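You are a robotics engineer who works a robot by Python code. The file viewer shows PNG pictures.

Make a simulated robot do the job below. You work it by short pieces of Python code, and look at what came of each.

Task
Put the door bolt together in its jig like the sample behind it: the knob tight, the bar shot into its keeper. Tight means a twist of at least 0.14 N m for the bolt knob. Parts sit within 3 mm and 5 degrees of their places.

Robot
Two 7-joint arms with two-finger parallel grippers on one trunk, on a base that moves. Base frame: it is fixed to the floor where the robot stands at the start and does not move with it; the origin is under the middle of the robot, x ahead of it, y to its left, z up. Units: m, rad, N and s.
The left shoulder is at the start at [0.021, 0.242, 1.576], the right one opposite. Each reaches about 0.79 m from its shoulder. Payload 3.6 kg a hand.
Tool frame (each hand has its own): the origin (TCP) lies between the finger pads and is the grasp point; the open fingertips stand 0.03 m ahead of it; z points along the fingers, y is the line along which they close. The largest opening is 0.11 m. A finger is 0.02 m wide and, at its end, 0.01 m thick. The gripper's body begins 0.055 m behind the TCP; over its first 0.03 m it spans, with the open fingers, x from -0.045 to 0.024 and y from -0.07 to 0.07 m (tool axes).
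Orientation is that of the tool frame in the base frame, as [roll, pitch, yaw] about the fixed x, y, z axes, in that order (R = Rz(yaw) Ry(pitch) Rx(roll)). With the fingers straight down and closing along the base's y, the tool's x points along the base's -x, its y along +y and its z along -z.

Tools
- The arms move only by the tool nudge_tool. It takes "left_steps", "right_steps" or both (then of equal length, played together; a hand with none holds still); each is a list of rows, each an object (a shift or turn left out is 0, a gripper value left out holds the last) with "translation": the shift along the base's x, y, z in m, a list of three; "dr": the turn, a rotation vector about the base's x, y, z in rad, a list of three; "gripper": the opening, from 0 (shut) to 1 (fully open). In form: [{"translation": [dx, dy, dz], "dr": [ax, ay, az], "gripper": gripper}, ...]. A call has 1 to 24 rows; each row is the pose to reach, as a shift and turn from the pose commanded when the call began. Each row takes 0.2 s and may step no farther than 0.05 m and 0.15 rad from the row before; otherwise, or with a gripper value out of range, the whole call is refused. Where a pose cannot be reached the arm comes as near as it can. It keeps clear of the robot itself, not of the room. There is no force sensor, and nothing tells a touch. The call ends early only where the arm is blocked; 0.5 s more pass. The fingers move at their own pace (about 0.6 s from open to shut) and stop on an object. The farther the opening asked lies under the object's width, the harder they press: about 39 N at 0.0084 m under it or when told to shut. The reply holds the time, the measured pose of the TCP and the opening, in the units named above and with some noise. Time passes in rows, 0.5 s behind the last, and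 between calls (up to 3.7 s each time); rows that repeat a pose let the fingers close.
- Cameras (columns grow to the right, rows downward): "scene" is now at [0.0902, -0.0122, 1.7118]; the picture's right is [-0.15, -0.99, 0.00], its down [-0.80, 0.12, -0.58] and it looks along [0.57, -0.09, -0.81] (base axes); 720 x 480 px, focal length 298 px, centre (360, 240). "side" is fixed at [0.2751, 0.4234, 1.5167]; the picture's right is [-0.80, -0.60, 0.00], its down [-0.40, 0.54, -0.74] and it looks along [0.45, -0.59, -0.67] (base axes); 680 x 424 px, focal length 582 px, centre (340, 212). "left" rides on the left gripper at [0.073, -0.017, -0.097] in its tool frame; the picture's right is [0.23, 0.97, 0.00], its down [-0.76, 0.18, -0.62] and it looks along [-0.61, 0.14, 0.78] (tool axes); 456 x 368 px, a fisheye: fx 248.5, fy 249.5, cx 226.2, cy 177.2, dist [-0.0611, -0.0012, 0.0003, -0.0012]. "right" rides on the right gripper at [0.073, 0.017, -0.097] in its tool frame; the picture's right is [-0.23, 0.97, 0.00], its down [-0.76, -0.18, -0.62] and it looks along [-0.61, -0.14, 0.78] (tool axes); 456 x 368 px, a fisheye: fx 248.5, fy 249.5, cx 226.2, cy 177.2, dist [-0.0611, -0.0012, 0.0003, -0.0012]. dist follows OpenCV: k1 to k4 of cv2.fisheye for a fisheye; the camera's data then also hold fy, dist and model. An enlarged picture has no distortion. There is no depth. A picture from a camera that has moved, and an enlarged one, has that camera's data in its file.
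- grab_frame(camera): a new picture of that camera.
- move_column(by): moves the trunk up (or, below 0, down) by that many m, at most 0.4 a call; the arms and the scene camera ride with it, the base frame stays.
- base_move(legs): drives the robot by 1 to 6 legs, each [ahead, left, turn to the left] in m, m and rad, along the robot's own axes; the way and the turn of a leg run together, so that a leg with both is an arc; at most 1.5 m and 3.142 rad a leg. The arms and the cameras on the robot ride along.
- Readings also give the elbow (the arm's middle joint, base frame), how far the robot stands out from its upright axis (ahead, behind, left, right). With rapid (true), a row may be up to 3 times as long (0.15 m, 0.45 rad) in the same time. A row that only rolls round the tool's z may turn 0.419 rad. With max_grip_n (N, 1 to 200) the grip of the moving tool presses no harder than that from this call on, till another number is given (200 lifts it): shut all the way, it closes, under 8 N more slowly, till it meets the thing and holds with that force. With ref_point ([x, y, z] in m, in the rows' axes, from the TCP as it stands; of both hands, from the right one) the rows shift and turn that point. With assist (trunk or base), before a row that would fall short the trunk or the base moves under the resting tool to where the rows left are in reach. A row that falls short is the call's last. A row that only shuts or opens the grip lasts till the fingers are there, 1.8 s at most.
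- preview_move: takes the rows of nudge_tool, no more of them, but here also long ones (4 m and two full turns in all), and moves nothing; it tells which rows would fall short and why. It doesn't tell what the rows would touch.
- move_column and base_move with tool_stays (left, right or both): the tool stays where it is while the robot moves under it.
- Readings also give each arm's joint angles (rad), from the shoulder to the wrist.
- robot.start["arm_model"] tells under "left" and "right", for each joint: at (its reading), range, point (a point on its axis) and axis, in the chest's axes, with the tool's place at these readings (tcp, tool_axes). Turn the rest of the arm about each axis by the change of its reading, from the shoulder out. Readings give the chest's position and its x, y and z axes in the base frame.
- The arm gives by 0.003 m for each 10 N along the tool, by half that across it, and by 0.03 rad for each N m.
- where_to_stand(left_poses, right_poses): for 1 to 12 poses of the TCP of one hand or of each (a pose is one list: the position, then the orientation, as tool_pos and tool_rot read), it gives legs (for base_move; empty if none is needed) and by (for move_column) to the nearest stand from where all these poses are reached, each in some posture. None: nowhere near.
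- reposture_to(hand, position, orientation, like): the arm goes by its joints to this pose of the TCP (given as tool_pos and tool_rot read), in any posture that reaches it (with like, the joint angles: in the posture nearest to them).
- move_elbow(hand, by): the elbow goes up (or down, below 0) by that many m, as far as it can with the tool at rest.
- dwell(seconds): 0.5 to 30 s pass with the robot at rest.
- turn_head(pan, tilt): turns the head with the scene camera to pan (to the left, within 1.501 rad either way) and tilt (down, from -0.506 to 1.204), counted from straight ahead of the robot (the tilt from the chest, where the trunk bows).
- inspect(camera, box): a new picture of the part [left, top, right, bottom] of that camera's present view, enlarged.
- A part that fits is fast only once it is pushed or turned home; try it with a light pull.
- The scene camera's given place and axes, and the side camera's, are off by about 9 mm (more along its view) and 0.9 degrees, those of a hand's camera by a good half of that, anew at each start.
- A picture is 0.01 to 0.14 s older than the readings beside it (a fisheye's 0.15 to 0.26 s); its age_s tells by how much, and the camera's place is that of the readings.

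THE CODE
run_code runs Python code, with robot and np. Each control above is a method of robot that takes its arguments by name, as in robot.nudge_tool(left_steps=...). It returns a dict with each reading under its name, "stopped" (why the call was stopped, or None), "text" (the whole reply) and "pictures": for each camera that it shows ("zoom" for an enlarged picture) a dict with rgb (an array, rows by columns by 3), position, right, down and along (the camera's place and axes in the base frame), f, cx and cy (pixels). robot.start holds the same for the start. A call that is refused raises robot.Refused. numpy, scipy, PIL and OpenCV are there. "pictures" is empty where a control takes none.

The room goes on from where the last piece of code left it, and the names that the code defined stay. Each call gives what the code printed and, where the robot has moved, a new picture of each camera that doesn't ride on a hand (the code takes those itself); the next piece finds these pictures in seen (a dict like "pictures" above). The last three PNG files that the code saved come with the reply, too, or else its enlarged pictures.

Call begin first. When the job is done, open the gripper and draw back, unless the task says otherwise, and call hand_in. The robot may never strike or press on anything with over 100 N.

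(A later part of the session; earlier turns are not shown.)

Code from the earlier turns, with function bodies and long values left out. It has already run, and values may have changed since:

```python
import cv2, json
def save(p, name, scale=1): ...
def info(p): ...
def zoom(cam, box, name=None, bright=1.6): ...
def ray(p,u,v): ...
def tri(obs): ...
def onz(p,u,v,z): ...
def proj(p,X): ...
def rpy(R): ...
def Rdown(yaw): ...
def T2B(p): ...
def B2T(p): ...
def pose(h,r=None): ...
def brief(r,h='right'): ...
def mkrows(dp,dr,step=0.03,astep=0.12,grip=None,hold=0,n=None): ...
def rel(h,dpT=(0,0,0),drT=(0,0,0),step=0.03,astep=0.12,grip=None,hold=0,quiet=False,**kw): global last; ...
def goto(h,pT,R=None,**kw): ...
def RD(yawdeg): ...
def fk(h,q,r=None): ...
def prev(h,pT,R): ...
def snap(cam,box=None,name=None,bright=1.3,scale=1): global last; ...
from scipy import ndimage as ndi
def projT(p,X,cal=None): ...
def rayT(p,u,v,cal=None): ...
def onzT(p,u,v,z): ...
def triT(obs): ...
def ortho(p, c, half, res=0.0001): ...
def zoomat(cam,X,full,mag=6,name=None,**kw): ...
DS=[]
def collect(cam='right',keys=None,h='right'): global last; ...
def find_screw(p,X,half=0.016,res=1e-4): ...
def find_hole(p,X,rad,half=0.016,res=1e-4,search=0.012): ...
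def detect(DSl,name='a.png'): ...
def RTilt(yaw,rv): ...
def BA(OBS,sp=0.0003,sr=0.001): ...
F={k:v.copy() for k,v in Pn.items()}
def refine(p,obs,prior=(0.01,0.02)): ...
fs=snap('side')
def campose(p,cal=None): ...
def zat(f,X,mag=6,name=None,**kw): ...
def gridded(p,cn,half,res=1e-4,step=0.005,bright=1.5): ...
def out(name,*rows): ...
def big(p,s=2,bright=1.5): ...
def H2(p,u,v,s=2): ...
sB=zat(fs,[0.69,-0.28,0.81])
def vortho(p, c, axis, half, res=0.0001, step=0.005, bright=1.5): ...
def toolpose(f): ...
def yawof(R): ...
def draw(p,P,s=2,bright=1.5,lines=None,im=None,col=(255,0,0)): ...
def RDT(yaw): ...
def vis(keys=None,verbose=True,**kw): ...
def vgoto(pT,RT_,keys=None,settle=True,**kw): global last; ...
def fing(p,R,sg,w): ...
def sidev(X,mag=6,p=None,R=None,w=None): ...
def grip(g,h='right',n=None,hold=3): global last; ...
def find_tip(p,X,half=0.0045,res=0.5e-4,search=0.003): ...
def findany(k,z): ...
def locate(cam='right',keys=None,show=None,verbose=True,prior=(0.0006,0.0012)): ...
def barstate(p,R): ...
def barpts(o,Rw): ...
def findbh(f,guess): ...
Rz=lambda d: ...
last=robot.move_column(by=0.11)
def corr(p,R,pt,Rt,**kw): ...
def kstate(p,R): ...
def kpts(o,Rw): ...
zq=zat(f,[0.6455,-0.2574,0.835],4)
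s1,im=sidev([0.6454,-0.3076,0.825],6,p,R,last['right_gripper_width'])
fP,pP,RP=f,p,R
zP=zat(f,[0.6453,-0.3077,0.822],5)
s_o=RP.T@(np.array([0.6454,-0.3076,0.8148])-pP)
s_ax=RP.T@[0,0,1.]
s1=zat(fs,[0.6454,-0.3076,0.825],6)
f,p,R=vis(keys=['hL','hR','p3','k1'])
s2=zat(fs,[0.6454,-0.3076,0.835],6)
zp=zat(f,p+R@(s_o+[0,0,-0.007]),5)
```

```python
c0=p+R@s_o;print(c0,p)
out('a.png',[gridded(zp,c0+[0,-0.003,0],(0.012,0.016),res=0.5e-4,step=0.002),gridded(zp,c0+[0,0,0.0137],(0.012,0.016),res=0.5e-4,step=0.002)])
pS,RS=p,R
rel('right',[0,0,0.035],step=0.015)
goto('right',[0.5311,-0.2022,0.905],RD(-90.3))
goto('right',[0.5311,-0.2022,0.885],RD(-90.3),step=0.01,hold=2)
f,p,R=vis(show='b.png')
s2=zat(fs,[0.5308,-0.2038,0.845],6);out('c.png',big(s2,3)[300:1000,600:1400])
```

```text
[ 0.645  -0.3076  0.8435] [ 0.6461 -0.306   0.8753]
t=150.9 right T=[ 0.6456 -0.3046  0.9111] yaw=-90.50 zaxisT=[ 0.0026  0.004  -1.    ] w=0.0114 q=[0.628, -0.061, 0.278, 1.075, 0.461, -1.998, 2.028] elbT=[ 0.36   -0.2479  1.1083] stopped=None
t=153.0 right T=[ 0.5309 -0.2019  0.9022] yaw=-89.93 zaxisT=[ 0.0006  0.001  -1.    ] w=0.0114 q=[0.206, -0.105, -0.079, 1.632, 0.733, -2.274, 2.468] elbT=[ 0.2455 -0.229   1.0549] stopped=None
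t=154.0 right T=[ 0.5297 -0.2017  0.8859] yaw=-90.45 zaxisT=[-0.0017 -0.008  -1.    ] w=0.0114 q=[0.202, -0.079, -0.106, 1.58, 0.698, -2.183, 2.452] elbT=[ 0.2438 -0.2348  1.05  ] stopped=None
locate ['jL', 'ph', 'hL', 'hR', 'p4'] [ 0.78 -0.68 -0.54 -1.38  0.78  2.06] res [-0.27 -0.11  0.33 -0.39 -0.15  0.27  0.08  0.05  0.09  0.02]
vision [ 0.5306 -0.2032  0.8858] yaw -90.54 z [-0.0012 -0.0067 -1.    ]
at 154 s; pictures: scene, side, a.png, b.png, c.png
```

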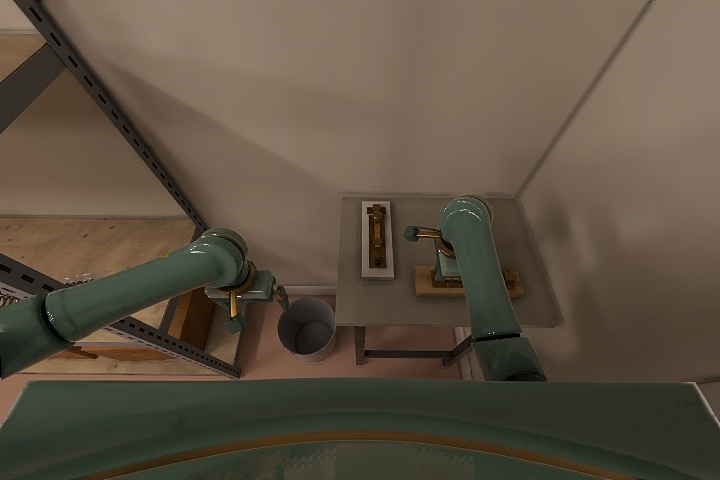

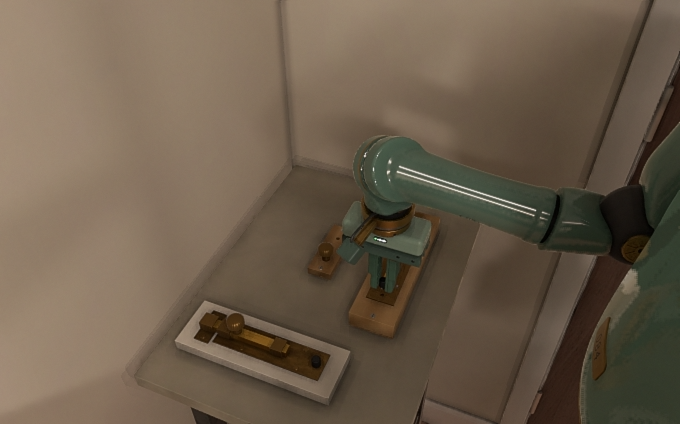

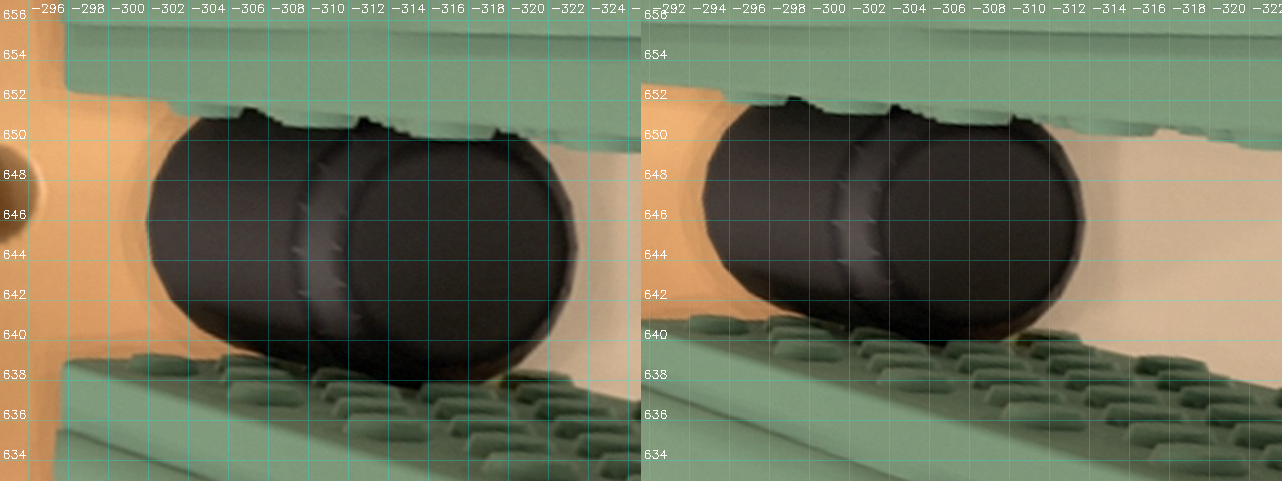

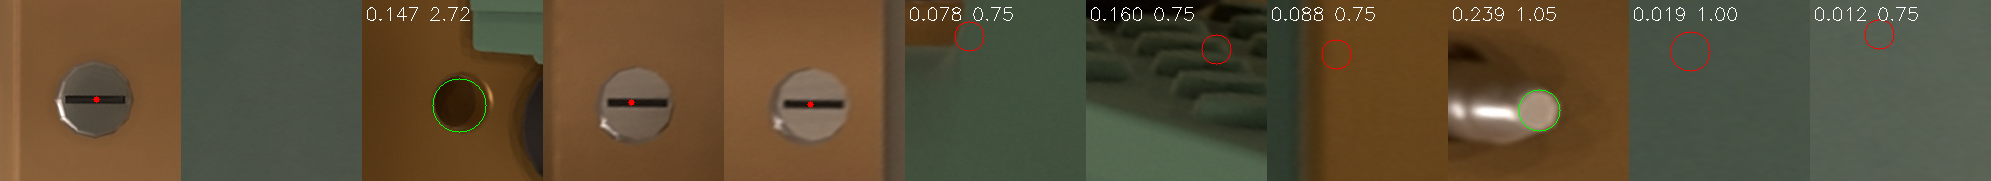

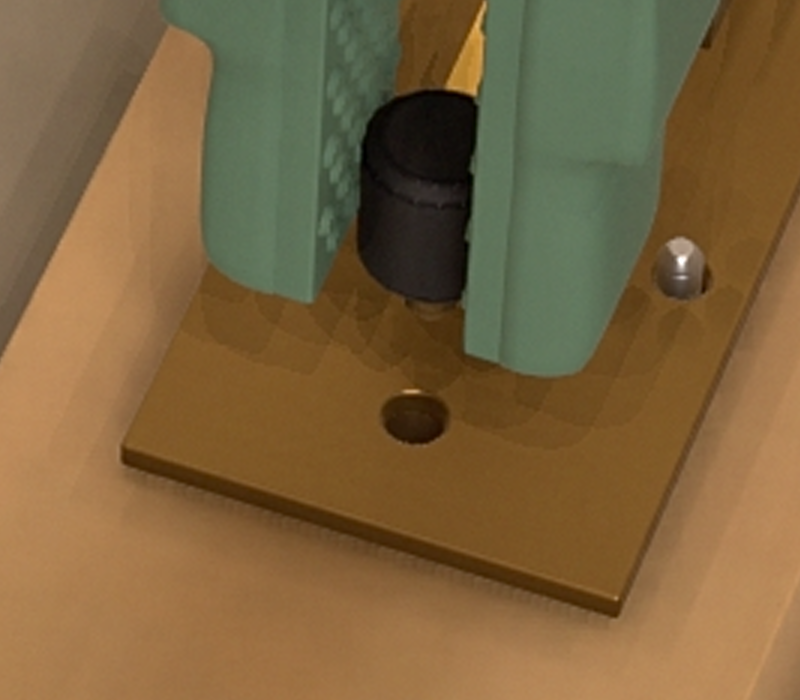

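```python
s_o=RS.T@(np.array([0.6458,-0.3084,0.8435])-pS);print(s_o)
HP=np.array([0.5308,-0.2038,0.8338])
Rt=RDT(-90.3);pt=HP-Rt@s_o
f,p,R=vis(keys=['jL','hR','p4','p3','p2','p1','hL'])
corr(p,R,pt+[0,0,0.0095],Rt,step=0.003,hold=2)
f,p,R=vis(keys=['jL','hR','p4','p3','hL'])
def circ(c,r,n=24,Rw=np.eye(3)): return [np.array(c)+Rw@[r*np.cos(a),r*np.sin(a),0] for a in np.arange(n)*2*np.pi/n]
def dots(p,P,s,im=None,col=(255,0,0)):
    if im is None: im=big(p,s).copy()
    for u,v in (projT(p,np.array(P))+0.5)*s-0.5: cv2.circle(im,(int(round(u)),int(round(v))),1,col,-1)
    return im
def crop(im,p,X,s,h=(300,350)):
    u,v=((projT(p,X)+0.5)*s).astype(int);im=np.pad(im,((h[0],h[0]),(h[1],h[1]),(0,0)));return im[v:v+2*h[0],u:u+2*h[1]]
def showpin():
    c=p+R@s_o;print('pin bottom',c,'err',c-HP)
    s2=zat(fs,c,6);im=dots(s2,circ(c,0.0064)+circ(c+[0,0,0.0137],0.0048),4);dots(s2,circ(HP,0.0029),4,im,(0,255,0))
    zp=zat(f,c,5);im2=dots(zp,circ(c,0.0064)+circ(c+[0,0,0.0137],0.0048),2);dots(zp,circ(HP,0.0029),2,im2,(0,255,0))
    out('a.png',[crop(im,s2,c,4),crop(im2,zp,c,2)])
showpin()
```

```text
[-0.0025 -0.0004  0.0318]
locate ['jL', 'hR', 'p4', 'hL'] [ 0.56 -0.37 -0.5  -0.55  1.43  1.71] res [-0.1  -0.32  0.1   0.04  0.16 -0.09 -0.11  0.32]
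vision [ 0.5305 -0.2033  0.886 ] yaw -90.50 z [-0.0007 -0.006  -1.    ]
t=155.3 right T=[ 0.5312 -0.2019  0.8752] yaw=-90.39 zaxisT=[-0.0026  0.002  -1.    ] w=0.0114 q=[0.211, -0.051, -0.136, 1.534, 0.705, -2.122, 2.447] elbT=[ 0.2443 -0.2418  1.0505] stopped=None
locate ['jL', 'hR', 'hL'] [-1.02  0.82 -0.4  -1.02  0.2  -0.  ] res [-0.04 -0.03  0.06  0.01 -0.05  0.03]
vision [ 0.5326 -0.2011  0.8753] yaw -90.47 z [-0.0027  0.0011 -1.    ]
pin bottom [ 0.5321 -0.2036  0.8436] err [0.0013 0.0002 0.0098]
at 155 s; pictures: scene, side, a.png
```

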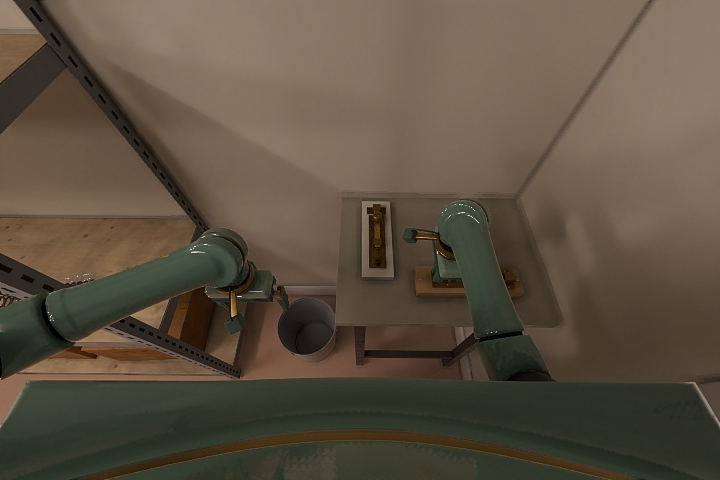

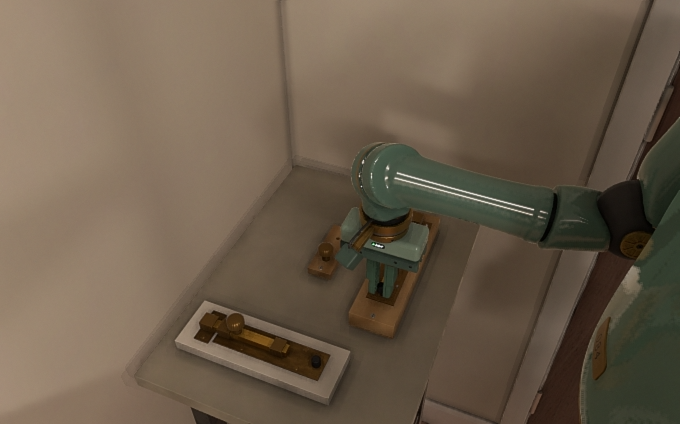

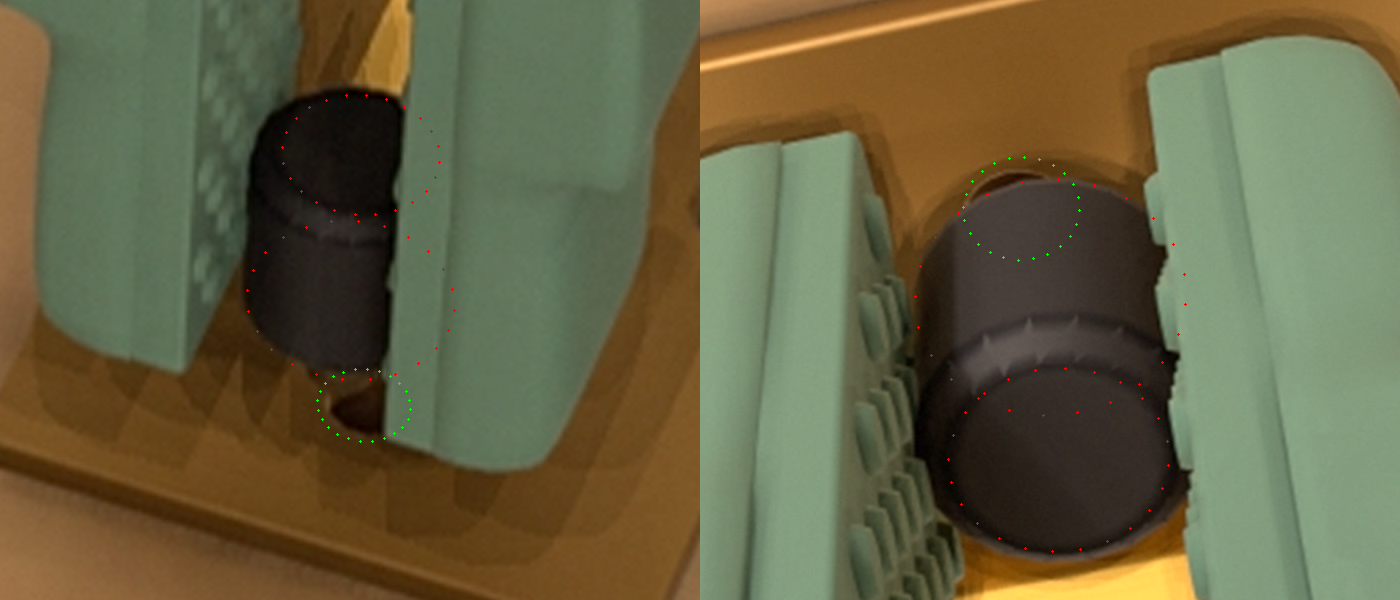

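```python
zp=zat(f,[0.5308,-0.198,0.834],3.3)
cc=[0.5308,-0.2,0.8338]
out('a.png',[gridded(zp,cc,(0.025,0.012),res=0.5e-4,step=0.002),gridded(DS[5]['z']['ph'],cc,(0.025,0.012),res=0.5e-4,step=0.002),gridded(DS[9]['z']['ph'],cc,(0.025,0.012),res=0.5e-4,step=0.002),gridded(DS[3]['z']['ph'],cc,(0.025,0.012),res=0.5e-4,step=0.002)])
```

```text
at 155 s; pictures: a.png
```

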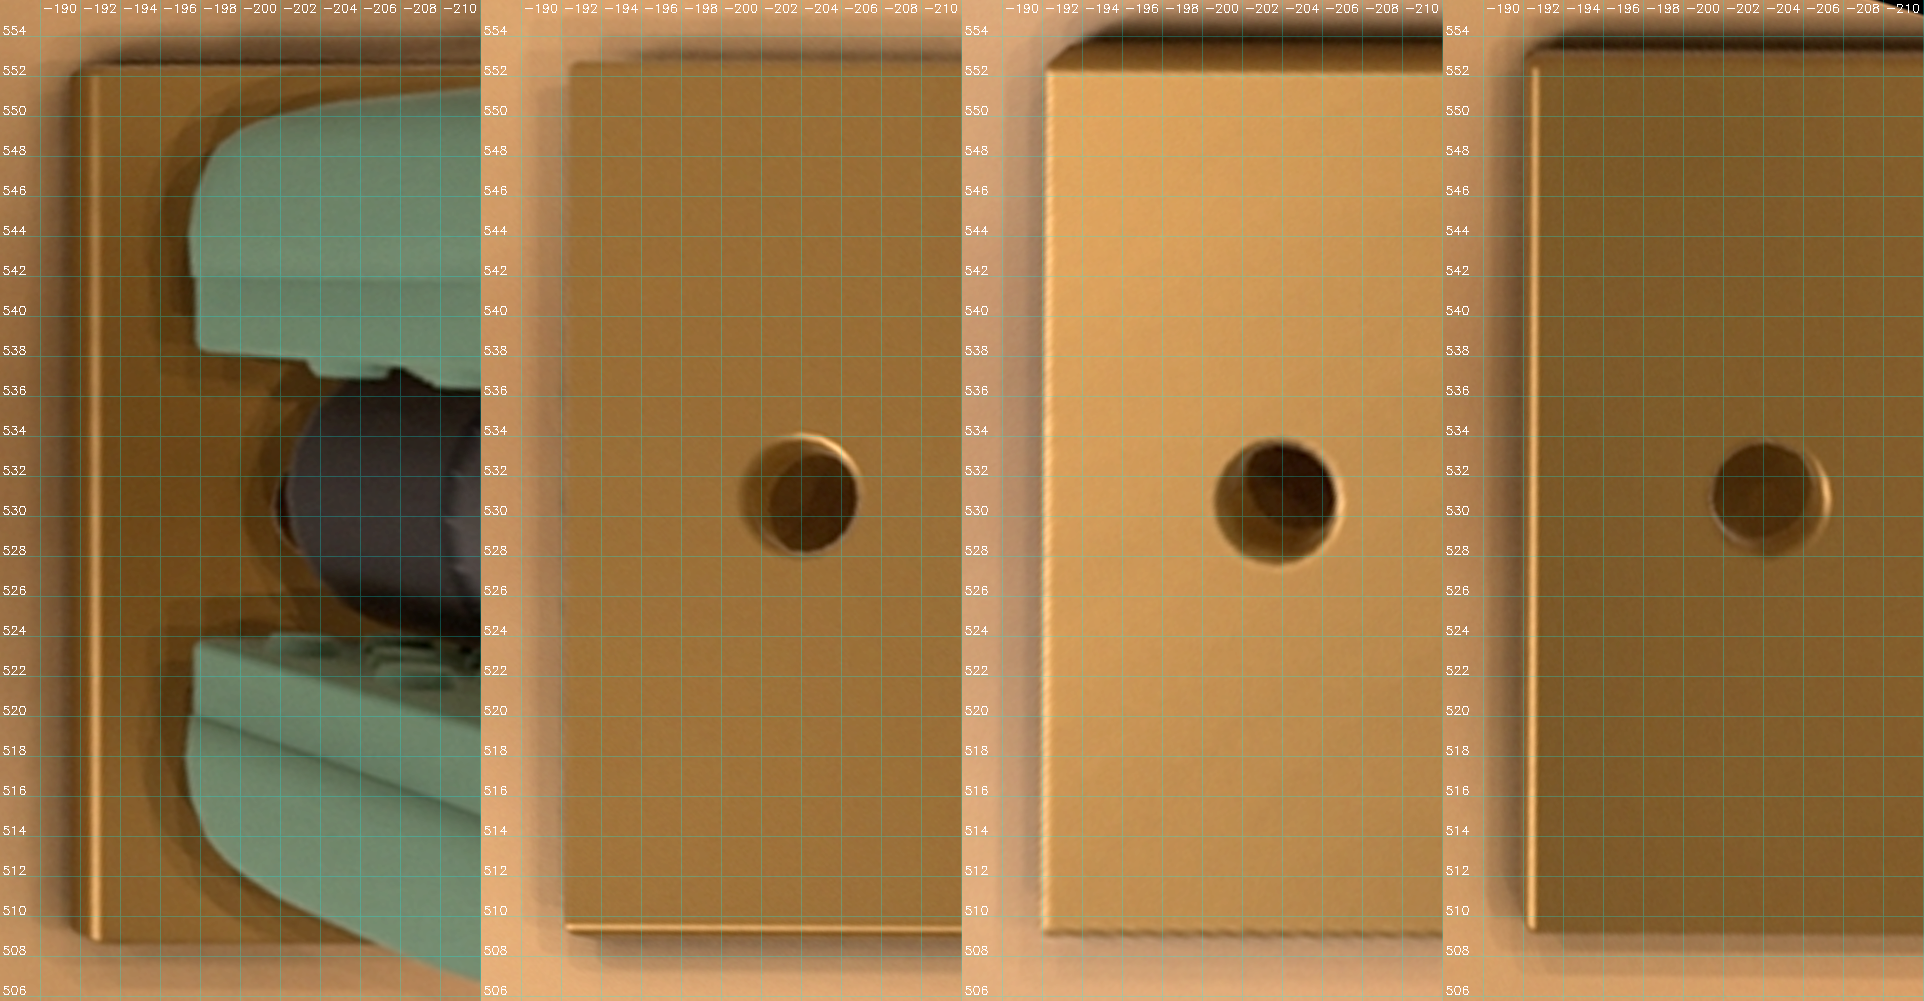

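```python
def plateref(f):
    zp=zat(f,[0.5308,-0.198,0.834],3.3)
    im,back=ortho(zp,[0.5308,-0.194,0.8338],(0.025,0.006),0.5e-4);g=im.astype(float).mean(2)
    prof=g[300:700].mean(0);prof2=prof-ndi.median_filter(prof,31);j=60+prof2[60:140].argmax();w0=back(j,0)[1]
    col=ndi.gaussian_filter1d(g[:,j+12:j+40].mean(1),1);d=np.gradient(col)
    i2=900+d[900:990].argmax();i1=20+d[20:110].argmin()
    top=g[:,j+12:j+40].mean(1);i1=30+top[30:90].argmin()
    print('rear edge',round(w0,5),'side edges',round(back(0,i1)[0],5),round(back(0,i2)[0],5))
    return np.array([back(0,i2)[0]+0.0219,w0-0.01135,0.8338])
print(plateref(f))
rel('right',[-0.0014,-0.0006,-0.0005],hold=3)
f,p,R=vis(keys=['jL','hR','p4','p3','hL'])
Hn=plateref(f);print('pin-hole',p+R@s_o-Hn);showpin()
```

```text
rear edge -0.19275 side edges 0.5527 0.5086
[ 0.5305 -0.2041  0.8338]
t=156.2 right T=[ 0.5309 -0.2023  0.8749] yaw=-90.39 zaxisT=[-0.0026  0.002  -1.    ] w=0.0114 q=[0.208, -0.049, -0.134, 1.538, 0.705, -2.122, 2.445] elbT=[ 0.2473 -0.2399  1.0539] stopped=None
locate ['jL', 'hR', 'hL'] [-0.22  0.11  0.14 -0.55  0.1  -0.1 ] res [ 0.   -0.02  0.05  0.01 -0.06  0.02]
vision [ 0.5314 -0.2024  0.8747] yaw -90.47 z [-0.0008  0.0009 -1.    ]
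rear edge -0.1926 side edges 0.5526 0.50855
pin-hole [ 0.0005 -0.0009  0.0092]
pin bottom [ 0.531  -0.2049  0.843 ] err [ 0.0002 -0.0011  0.0092]
at 156 s; pictures: scene, side, a.png
```

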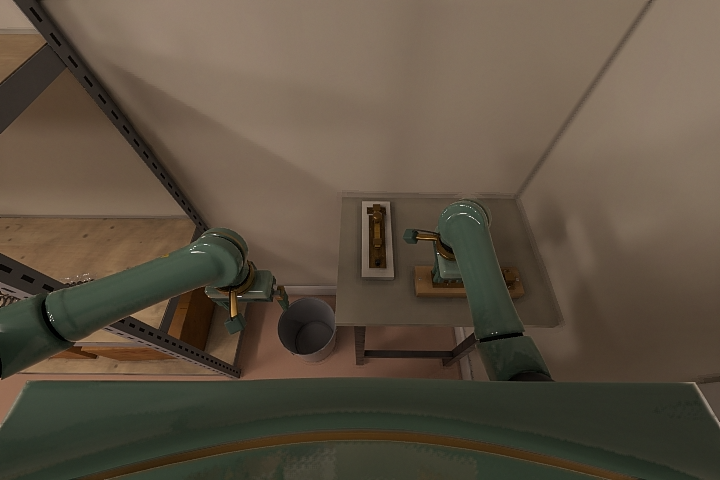

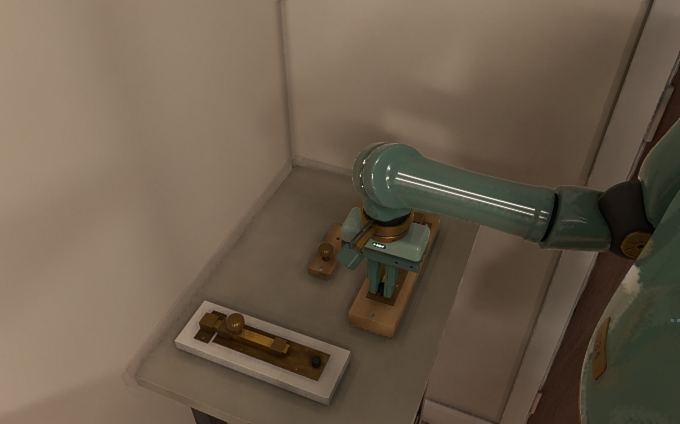

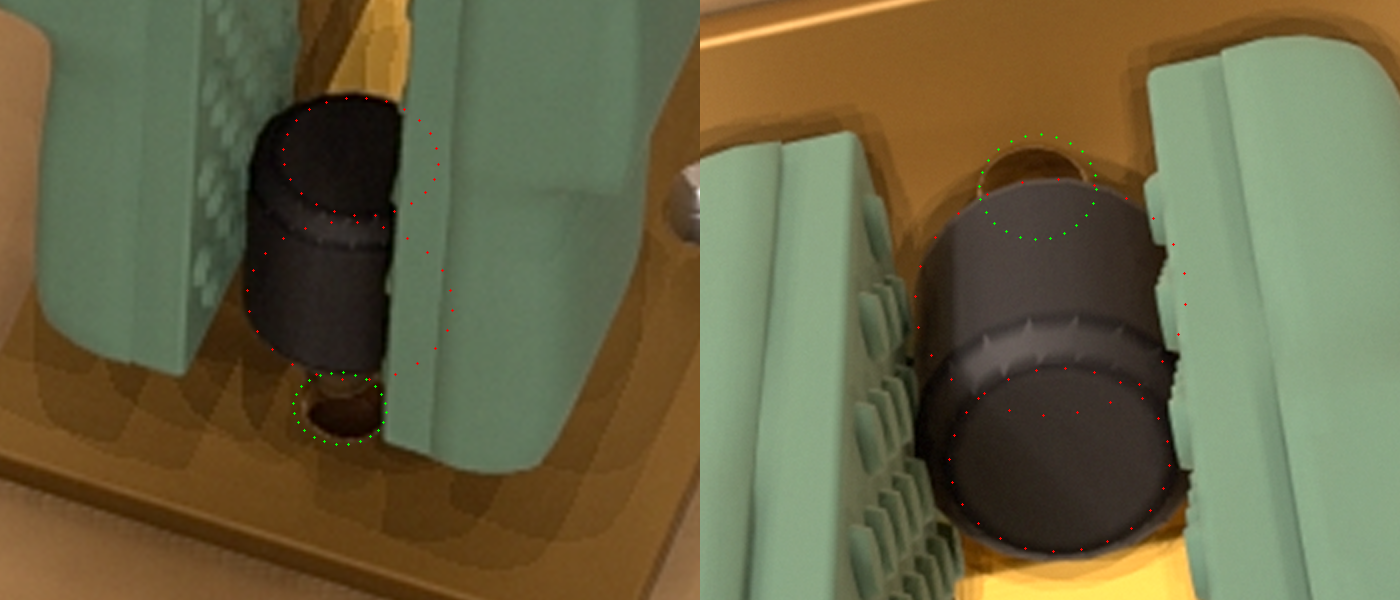

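```python
rel('right',[-0.0004,0.0004,-0.001],hold=2)
f,p,R=vis(keys=['jL','hR','p4','p3','hL']);Hn=plateref(f);print('pin-hole',p+R@s_o-Hn)
rel('right',[0,0,-0.003],step=0.001,hold=2)
f,p,R=vis(keys=['jL','hR','p4','p3','hL']);Hn=plateref(f);print('pin-hole',p+R@s_o-Hn);showpin()
```

```text
t=157.0 right T=[ 0.531  -0.2007  0.8737] yaw=-90.39 zaxisT=[-0.0036  0.002  -1.    ] w=0.0114 q=[0.206, -0.051, -0.136, 1.536, 0.703, -2.119, 2.447] elbT=[ 0.2483 -0.2419  1.0506] stopped=None
locate ['jL', 'hR', 'hL'] [-0.65  0.73 -1.2  -1.06 -0.24  1.62] res [-0.02 -0.09  0.02  0.04 -0.02  0.06]
vision [ 0.5308 -0.2014  0.8744] yaw -90.45 z [-0.0022  0.0005 -1.    ]
rear edge -0.19275 side edges 0.5526 0.5086
pin-hole [-0.0002  0.0002  0.0089]
t=158.0 right T=[ 0.5307 -0.2024  0.8705] yaw=-90.39 zaxisT=[-0.0036  0.002  -1.    ] w=0.0114 q=[0.208, -0.045, -0.14, 1.525, 0.7, -2.103, 2.44] elbT=[ 0.2443 -0.2456  1.053 ] stopped=None
locate ['jL', 'hR', 'hL'] [ 0.86  0.04 -0.67 -0.28  1.7  -0.23] res [-0.03 -0.06  0.12 -0.06 -0.06  0.12]
vision [ 0.5314 -0.2022  0.8714] yaw -90.42 z [-0.0034  0.0011 -1.    ]
rear edge -0.1927 side edges 0.55265 0.5086
pin-hole [ 0.0004 -0.0007  0.0058]
pin bottom [ 0.5309 -0.2047  0.8396] err [ 0.0001 -0.0009  0.0058]
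at 158 s; pictures: scene, side, a.png
```

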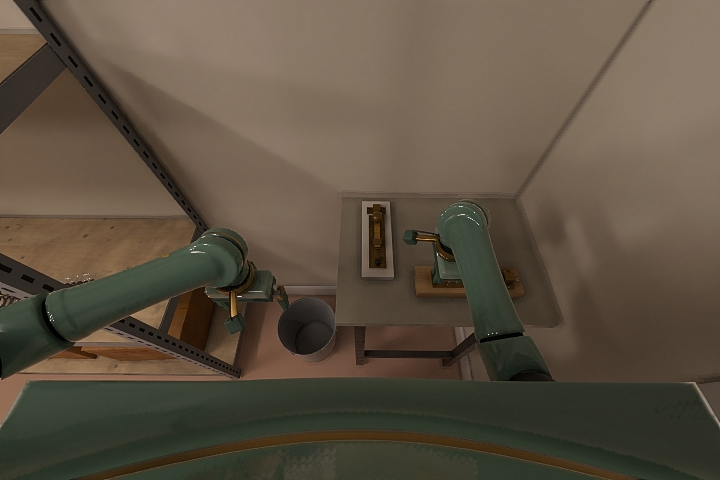

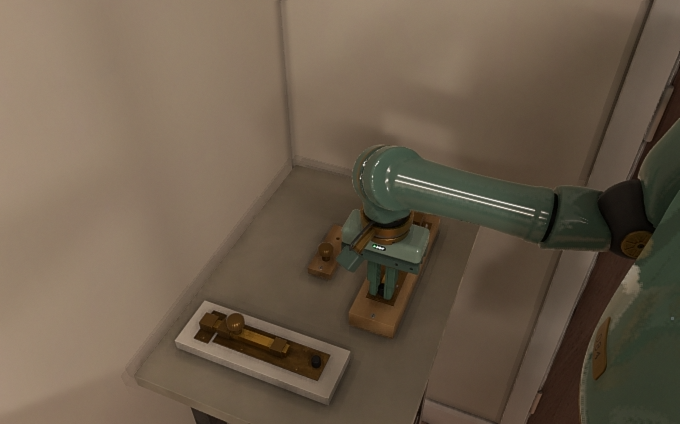

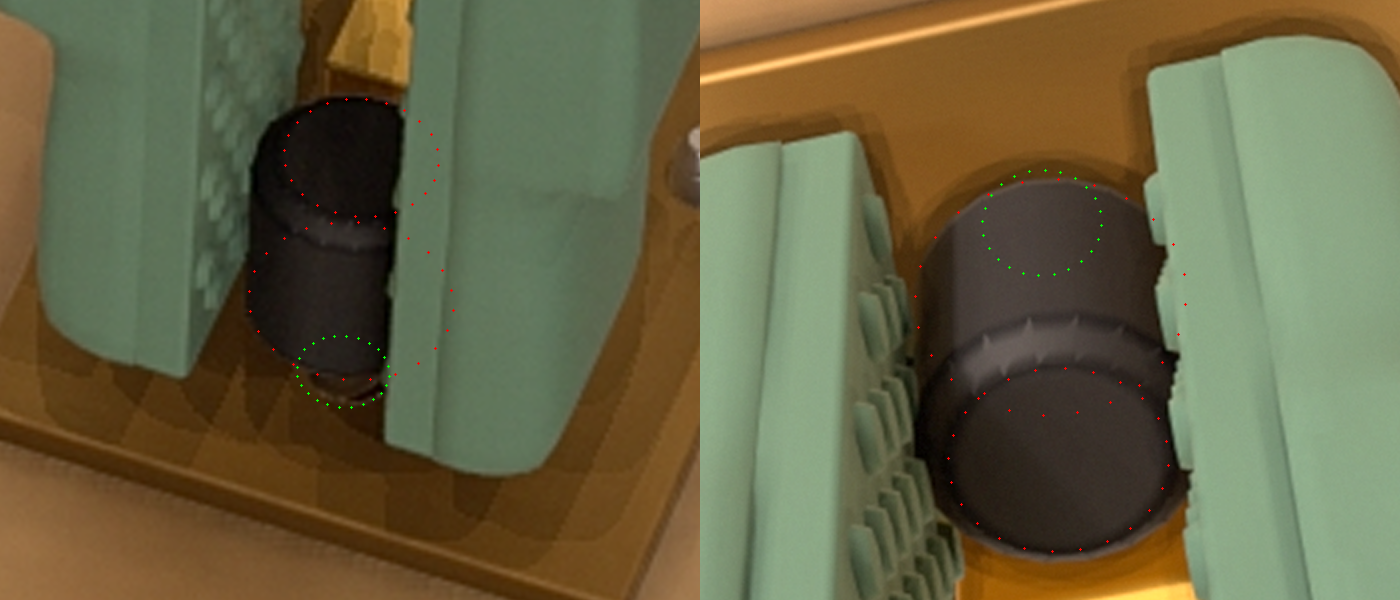

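```python
for i in range(2):
    rel('right',[0,0.0001,-0.003],step=0.001,hold=2)
    f,p,R=vis(keys=['jL','hR','p4','p3','hL']);Hn=plateref(f);print('pin-hole',p+R@s_o-Hn)
showpin()
```

```text
t=159.3 right T=[ 0.5298 -0.2006  0.8686] yaw=-90.39 zaxisT=[-0.0036  0.     -1.    ] w=0.0114 q=[0.206, -0.044, -0.145, 1.518, 0.693, -2.089, 2.438] elbT=[ 0.2456 -0.2436  1.053 ] stopped=None
locate ['jL', 'hL'] [-0.08  0.46 -0.17 -0.41 -0.26  0.93] res [ 0.   -0.05 -0.    0.06]
vision [ 0.531  -0.2015  0.8688] yaw -90.47 z [-0.0041 -0.0007 -1.    ]
rear edge -0.1925 side edges 0.55265 0.50855
pin-hole [-0.     -0.0002  0.0032]
t=160.7 right T=[ 0.5301 -0.2014  0.8662] yaw=-90.39 zaxisT=[-0.0036  0.     -1.    ] w=0.0114 q=[0.208, -0.04, -0.147, 1.508, 0.689, -2.077, 2.433] elbT=[ 0.2467 -0.2441  1.0518] stopped=None
locate ['jL', 'hL'] [ 0.36  0.22 -0.72 -0.32  0.03  1.49] res [ 0.01 -0.08  0.    0.08]
vision [ 0.5312 -0.2017  0.866 ] yaw -90.51 z [-0.0015  0.0006 -1.    ]
rear edge -0.1924 side edges 0.55255 0.5086
pin-hole [ 0.0002 -0.0004  0.0004]
pin bottom [ 0.5307 -0.2042  0.8342] err [-0.0001 -0.0004  0.0004]
at 161 s; pictures: scene, side, a.png
```

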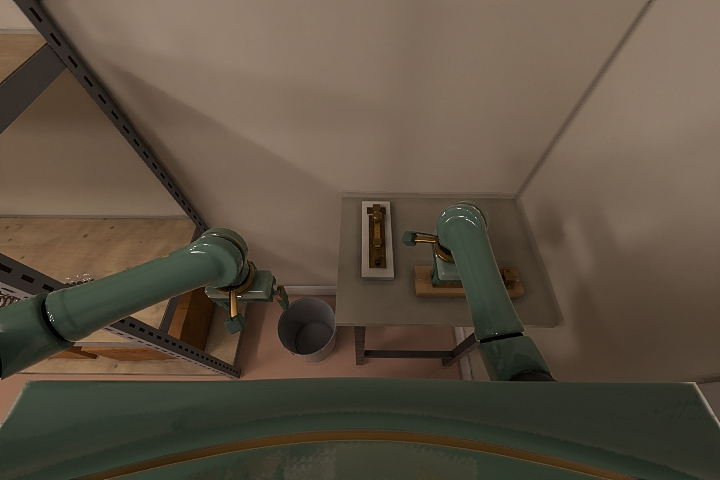

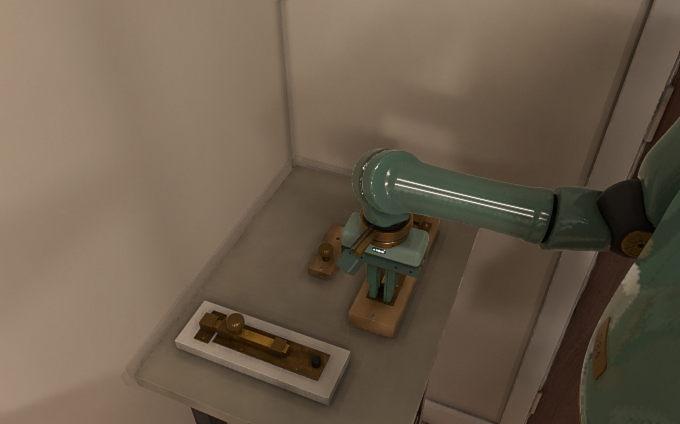

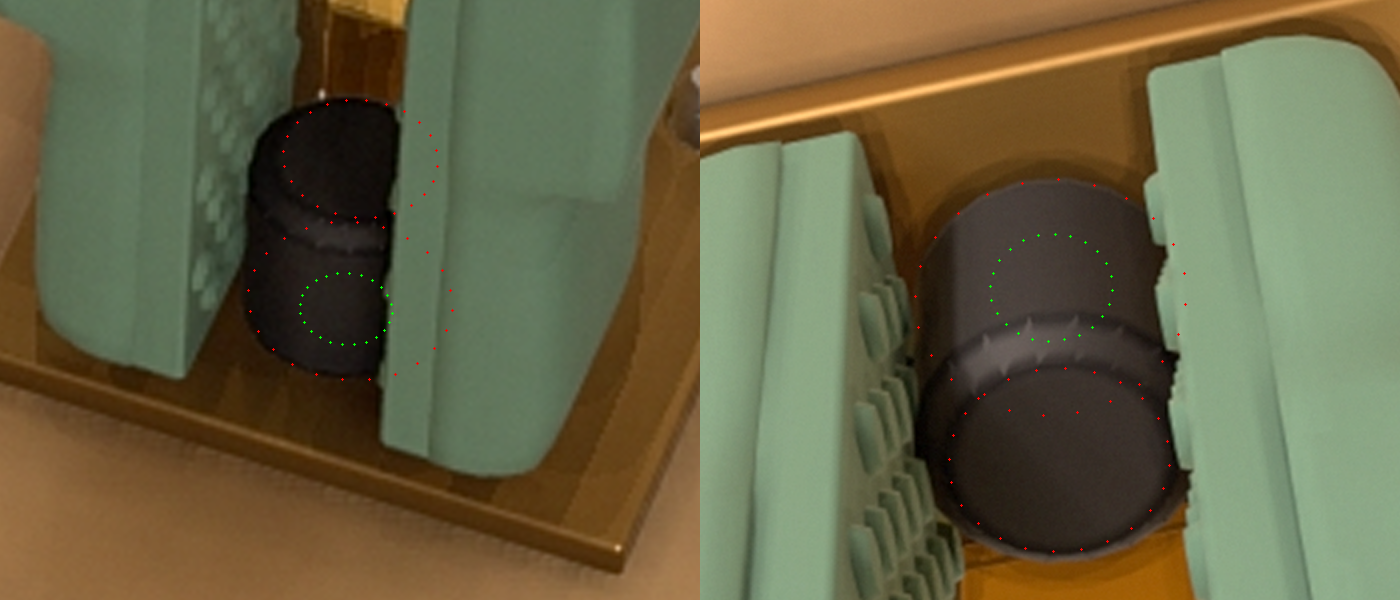

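```python
for i in range(4):
    rel('right',[0,0,-0.002],step=0.001,hold=2)
    f,p,R=vis(keys=['jL','hR','p4','p3','hL']);Hn=plateref(f);print('pin-hole',p+R@s_o-Hn)
showpin()
```

```text
t=161.6 right T=[ 0.5312 -0.2016  0.865 ] yaw=-90.39 zaxisT=[-0.0026  0.     -1.    ] w=0.0114 q=[0.208, -0.038, -0.148, 1.506, 0.688, -2.068, 2.429] elbT=[ 0.2467 -0.2441  1.0518] stopped=None
locate ['jL', 'hL'] [ 0.91  0.18 -1.16 -0.04  0.94  0.23] res [-0.01 -0.01  0.03  0.01]
vision [ 0.5309 -0.202   0.865 ] yaw -90.51 z [-0.0013  0.0005 -1.    ]
rear edge -0.1923 side edges 0.5527 0.50865
pin-hole [-0.0001 -0.0009 -0.0005]
t=162.5 right T=[ 0.5312 -0.2016  0.865 ] yaw=-90.33 zaxisT=[ 0.0006 -0.001  -1.    ] w=0.0114 q=[0.206, -0.038, -0.15, 1.506, 0.684, -2.066, 2.429] elbT=[ 0.2441 -0.2443  1.0521] stopped=None
locate ['jL', 'hL'] [-0.21  0.35  0.28 -0.65 -1.28  3.21] res [ 0.04 -0.14 -0.04  0.13]
vision [ 0.5307 -0.2021  0.8653] yaw -90.75 z [ 0.0017 -0.     -1.    ]
rear edge -0.19255 side edges 0.55265 0.50845
pin-hole [-0.0001 -0.0007 -0.0003]
t=163.4 right T=[ 0.5313 -0.2015  0.865 ] yaw=-90.33 zaxisT=[-0.0006 -0.001  -1.    ] w=0.0114 q=[0.209, -0.038, -0.15, 1.501, 0.684, -2.066, 2.429] elbT=[ 0.2462 -0.2444  1.0537] stopped=None
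locate ['jL', 'hL'] [-0.14  0.27  0.39 -0.15 -0.2  -0.1 ] res [ 0.    0.02 -0.01 -0.01]
vision [ 0.531  -0.202   0.8651] yaw -90.56 z [-0.0011  0.     -1.    ]
rear edge -0.19235 side edges 0.55275 0.50865
pin-hole [-0.0001 -0.0008 -0.0005]
t=164.3 right T=[ 0.5313 -0.2015  0.865 ] yaw=-90.33 zaxisT=[ 0.0006 -0.003  -1.    ] w=0.0114 q=[0.211, -0.038, -0.15, 1.497, 0.682, -2.065, 2.429] elbT=[ 0.2462 -0.2444  1.0537] stopped=None
locate ['jL', 'hL'] [-0.14  0.27  0.37 -0.16 -0.19 -0.08] res [ 0.    0.02 -0.01 -0.  ]
vision [ 0.531  -0.202   0.8651] yaw -90.55 z [-0.0005 -0.0009 -1.    ]
rear edge -0.19235 side edges 0.55275 0.50865
pin-hole [-0.0001 -0.0008 -0.0005]
pin bottom [ 0.5305 -0.2045  0.8333] err [-0.0003 -0.0007 -0.0005]
at 164 s; pictures: scene, side, a.png
```

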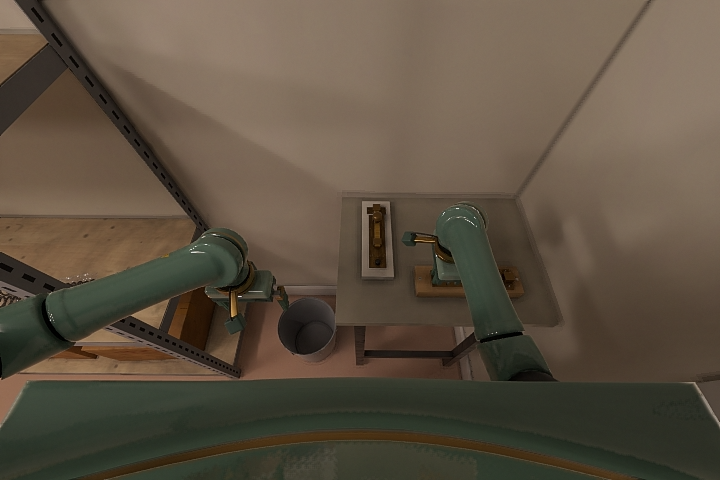

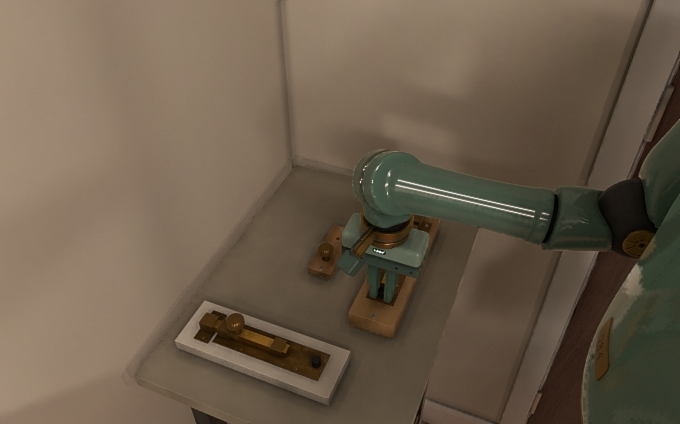

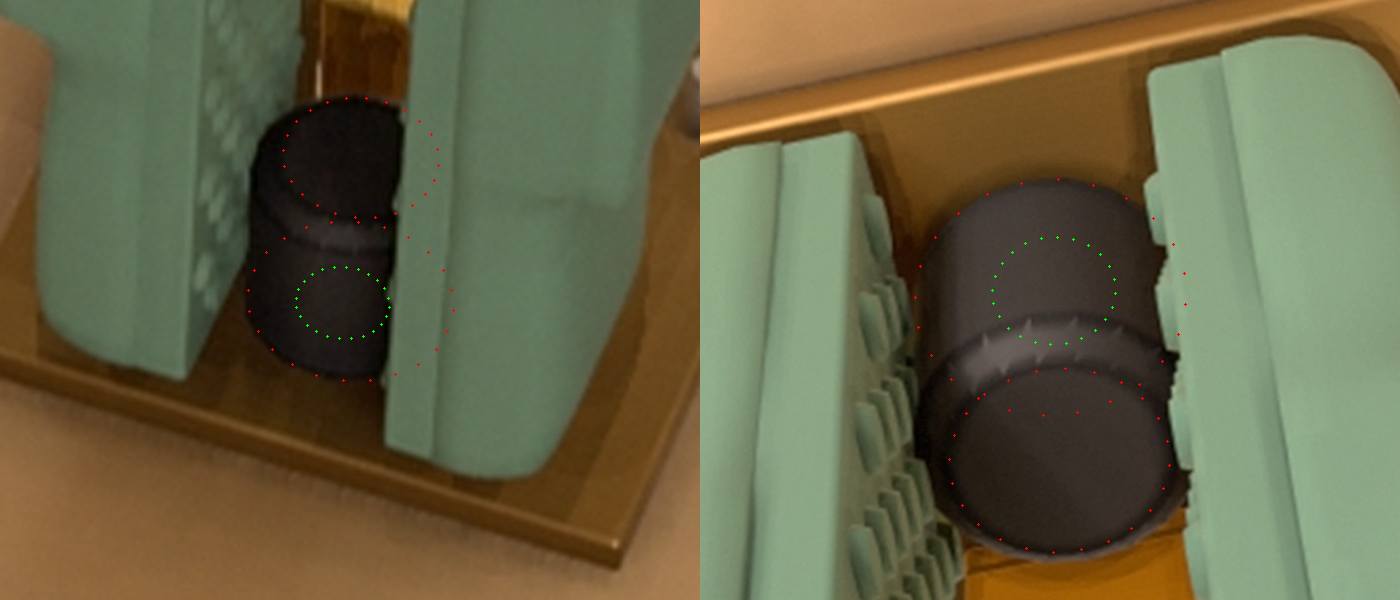

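```python
ims=[]
def look():
    global f,p,R
    f,p,R=vis(keys=['jL','hR','p4','p3','hL']);Hn=plateref(f);print('pin-hole',p+R@s_o-Hn)
    s2=zat(fs,HP,6);ims.append(crop(dots(s2,circ(HP,0.0064),3),s2,HP,3,(260,320)))
rel('right',[0,0,0.007],step=0.001,hold=2);look()
rel('right',[0,0,0.0015],step=0.001,hold=2);look()
rel('right',[0,0,0.0015],step=0.001,hold=2);look()
out('a.png',ims)
```

```text
t=166.2 right T=[ 0.5312 -0.2016  0.865 ] yaw=-90.50 zaxisT=[ 0.0006 -0.002  -1.    ] w=0.0114 q=[0.204, -0.042, -0.147, 1.51, 0.681, -2.068, 2.428] elbT=[ 0.2423 -0.2442  1.0527] stopped=None
locate ['jL', 'hL'] [-0.12  0.12  0.42  0.22  0.45 -1.93] res [-0.02  0.12  0.01 -0.09]
vision [ 0.531  -0.202   0.8649] yaw -90.46 z [-0.0006  0.0021 -1.    ]
rear edge -0.19225 side edges 0.55285 0.5088
pin-hole [-0.0002 -0.0009 -0.0006]
t=167.1 right T=[ 0.5314 -0.2015  0.8651] yaw=-90.45 zaxisT=[-0.0016 -0.003  -1.    ] w=0.0114 q=[0.206, -0.044, -0.145, 1.506, 0.682, -2.072, 2.428] elbT=[ 0.247  -0.2465  1.0523] stopped=None
locate ['jL', 'hL'] [ 1.05  0.19  0.2  -0.21  0.1   0.63] res [ 0.04 -0.02 -0.01  0.03]
vision [ 0.531  -0.202   0.8651] yaw -90.52 z [-0.0026 -0.0001 -1.    ]
rear edge -0.1923 side edges 0.5527 0.50865
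pin-hole [-0.0001 -0.0008 -0.0004]
t=168.0 right T=[ 0.5313 -0.2016  0.8655] yaw=-90.45 zaxisT=[-0.0036 -0.001  -1.    ] w=0.0114 q=[0.206, -0.044, -0.143, 1.508, 0.682, -2.075, 2.428] elbT=[ 0.247  -0.2465  1.0523] stopped=None
locate ['jL', 'hL'] [ 0.94  0.3   0.13 -0.48 -0.33  2.07] res [ 0.06 -0.09 -0.02  0.09]
vision [ 0.5309 -0.202   0.8657] yaw -90.60 z [-0.003   0.0001 -1.    ]
rear edge -0.19265 side edges 0.5528 0.5084
pin-hole [ 0.0001 -0.0005  0.0001]
at 168 s; pictures: scene, side, a.png
```

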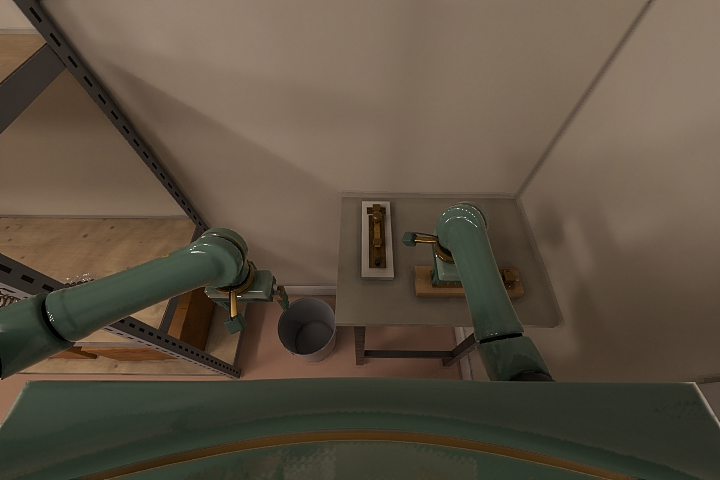

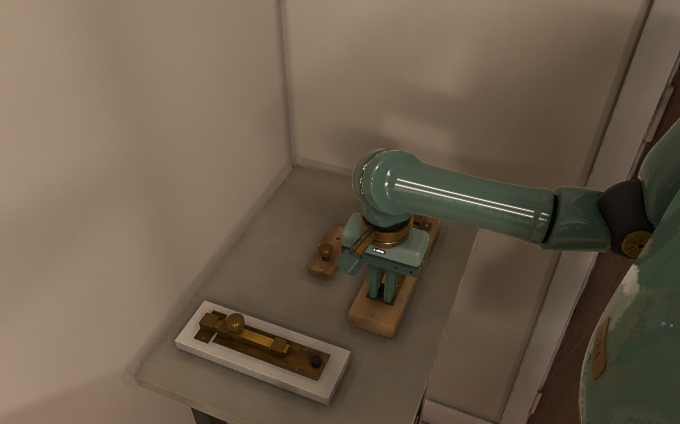

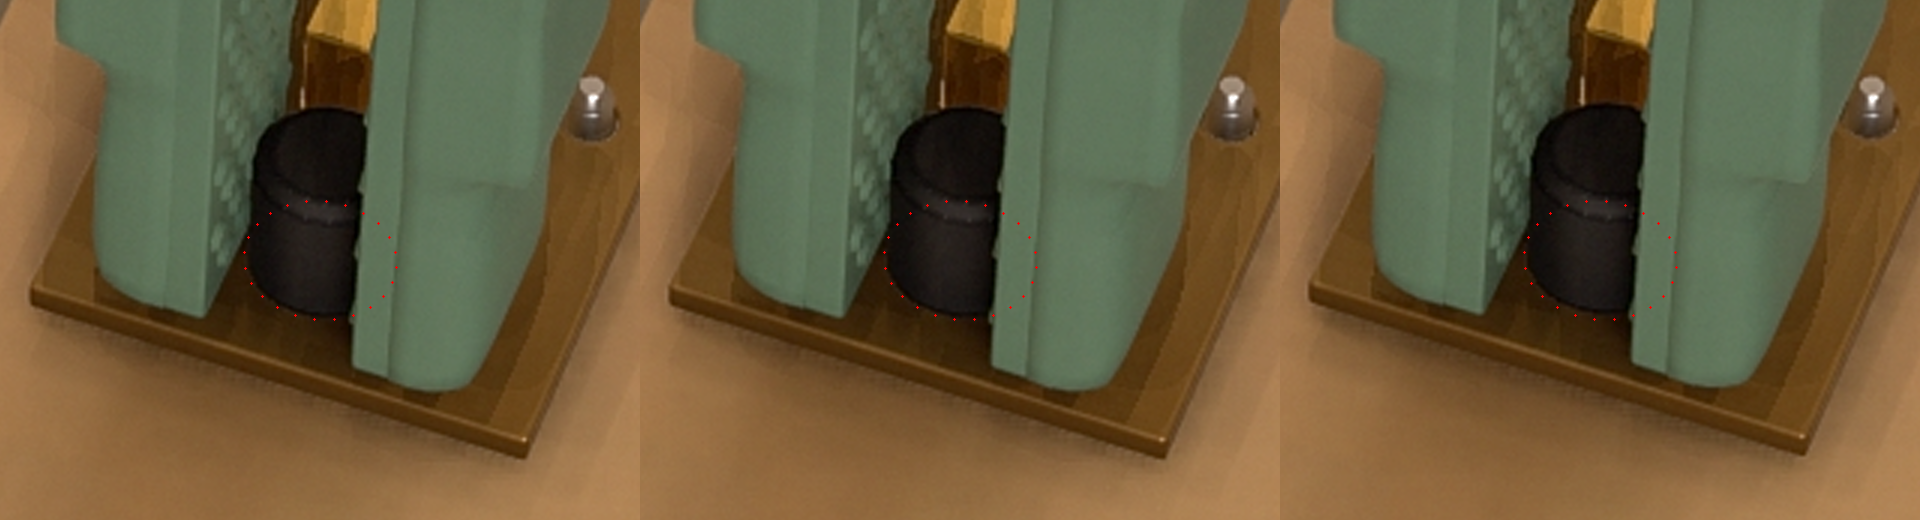

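```python
ims=[]
rel('right',[0,0,-0.007],step=0.001,hold=2);look()
rel('right',[0,0,0.003],step=0.001,hold=1)
grip(0.22)
rel('right',[0,0,0.05],step=0.01,hold=2)
f,p,R=vis()
s2=zat(fs,HP,6);ims.append(crop(dots(s2,circ(HP,0.0064),3),s2,HP,3,(260,320)))
out('a.png',ims)
del F['ph']
BH,im=findbh(f,[0.5302,-0.296,0.8452]);out('b.png',big(f,2,1.1));out('c.png',im)
```

```text
t=169.9 right T=[ 0.5315 -0.2016  0.865 ] yaw=-90.56 zaxisT=[-0.0016 -0.001  -1.    ] w=0.0114 q=[0.209, -0.044, -0.143, 1.501, 0.681, -2.066, 2.424] elbT=[ 0.2455 -0.2424  1.0556] stopped=None
locate ['jL', 'hL'] [ 1.    0.26  0.2  -0.12  0.4   0.  ] res [ 0.03  0.02  0.   -0.01]
vision [ 0.5312 -0.202   0.8651] yaw -90.50 z [-0.0022  0.0006 -1.    ]
rear edge -0.1923 side edges 0.5529 0.50885
pin-hole [-0.0001 -0.0008 -0.0004]
t=170.8 right T=[ 0.5316 -0.2015  0.865 ] yaw=-90.56 zaxisT=[-0.0016 -0.002  -1.    ] w=0.0114 q=[0.208, -0.045, -0.143, 1.504, 0.679, -2.07, 2.426] elbT=[ 0.2428 -0.2417  1.0524] stopped=None
t=171.8 right T=[ 0.5308 -0.2005  0.863 ] yaw=-90.56 zaxisT=[-0.0016 -0.002  -1.    ] w=0.0246 q=[0.208, -0.045, -0.147, 1.499, 0.675, -2.063, 2.426] elbT=[ 0.2477 -0.2448  1.0498] stopped=None
t=173.3 right T=[ 0.5318 -0.2011  0.9144] yaw=-90.56 zaxisT=[-0.0016 -0.002  -1.    ] w=0.0246 q=[0.211, -0.129, -0.065, 1.656, 0.738, -2.328, 2.494] elbT=[ 0.2458 -0.2203  1.0552] stopped=None
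locate ['jL', 'hL', 'hR', 'p2', 'p4'] [-0.07  0.04 -0.21 -0.93 -0.07  2.75] res [-0.07 -0.12 -0.04  0.12 -0.01  0.1  -0.01 -0.09  0.17 -0.03]
vision [ 0.5312 -0.2015  0.9132] yaw -90.50 z [-0.0009 -0.0018 -1.    ]
bar hole [ 0.5305 -0.2968  0.8452]
at 173 s; pictures: scene, side, a.png, b.png, c.png
```

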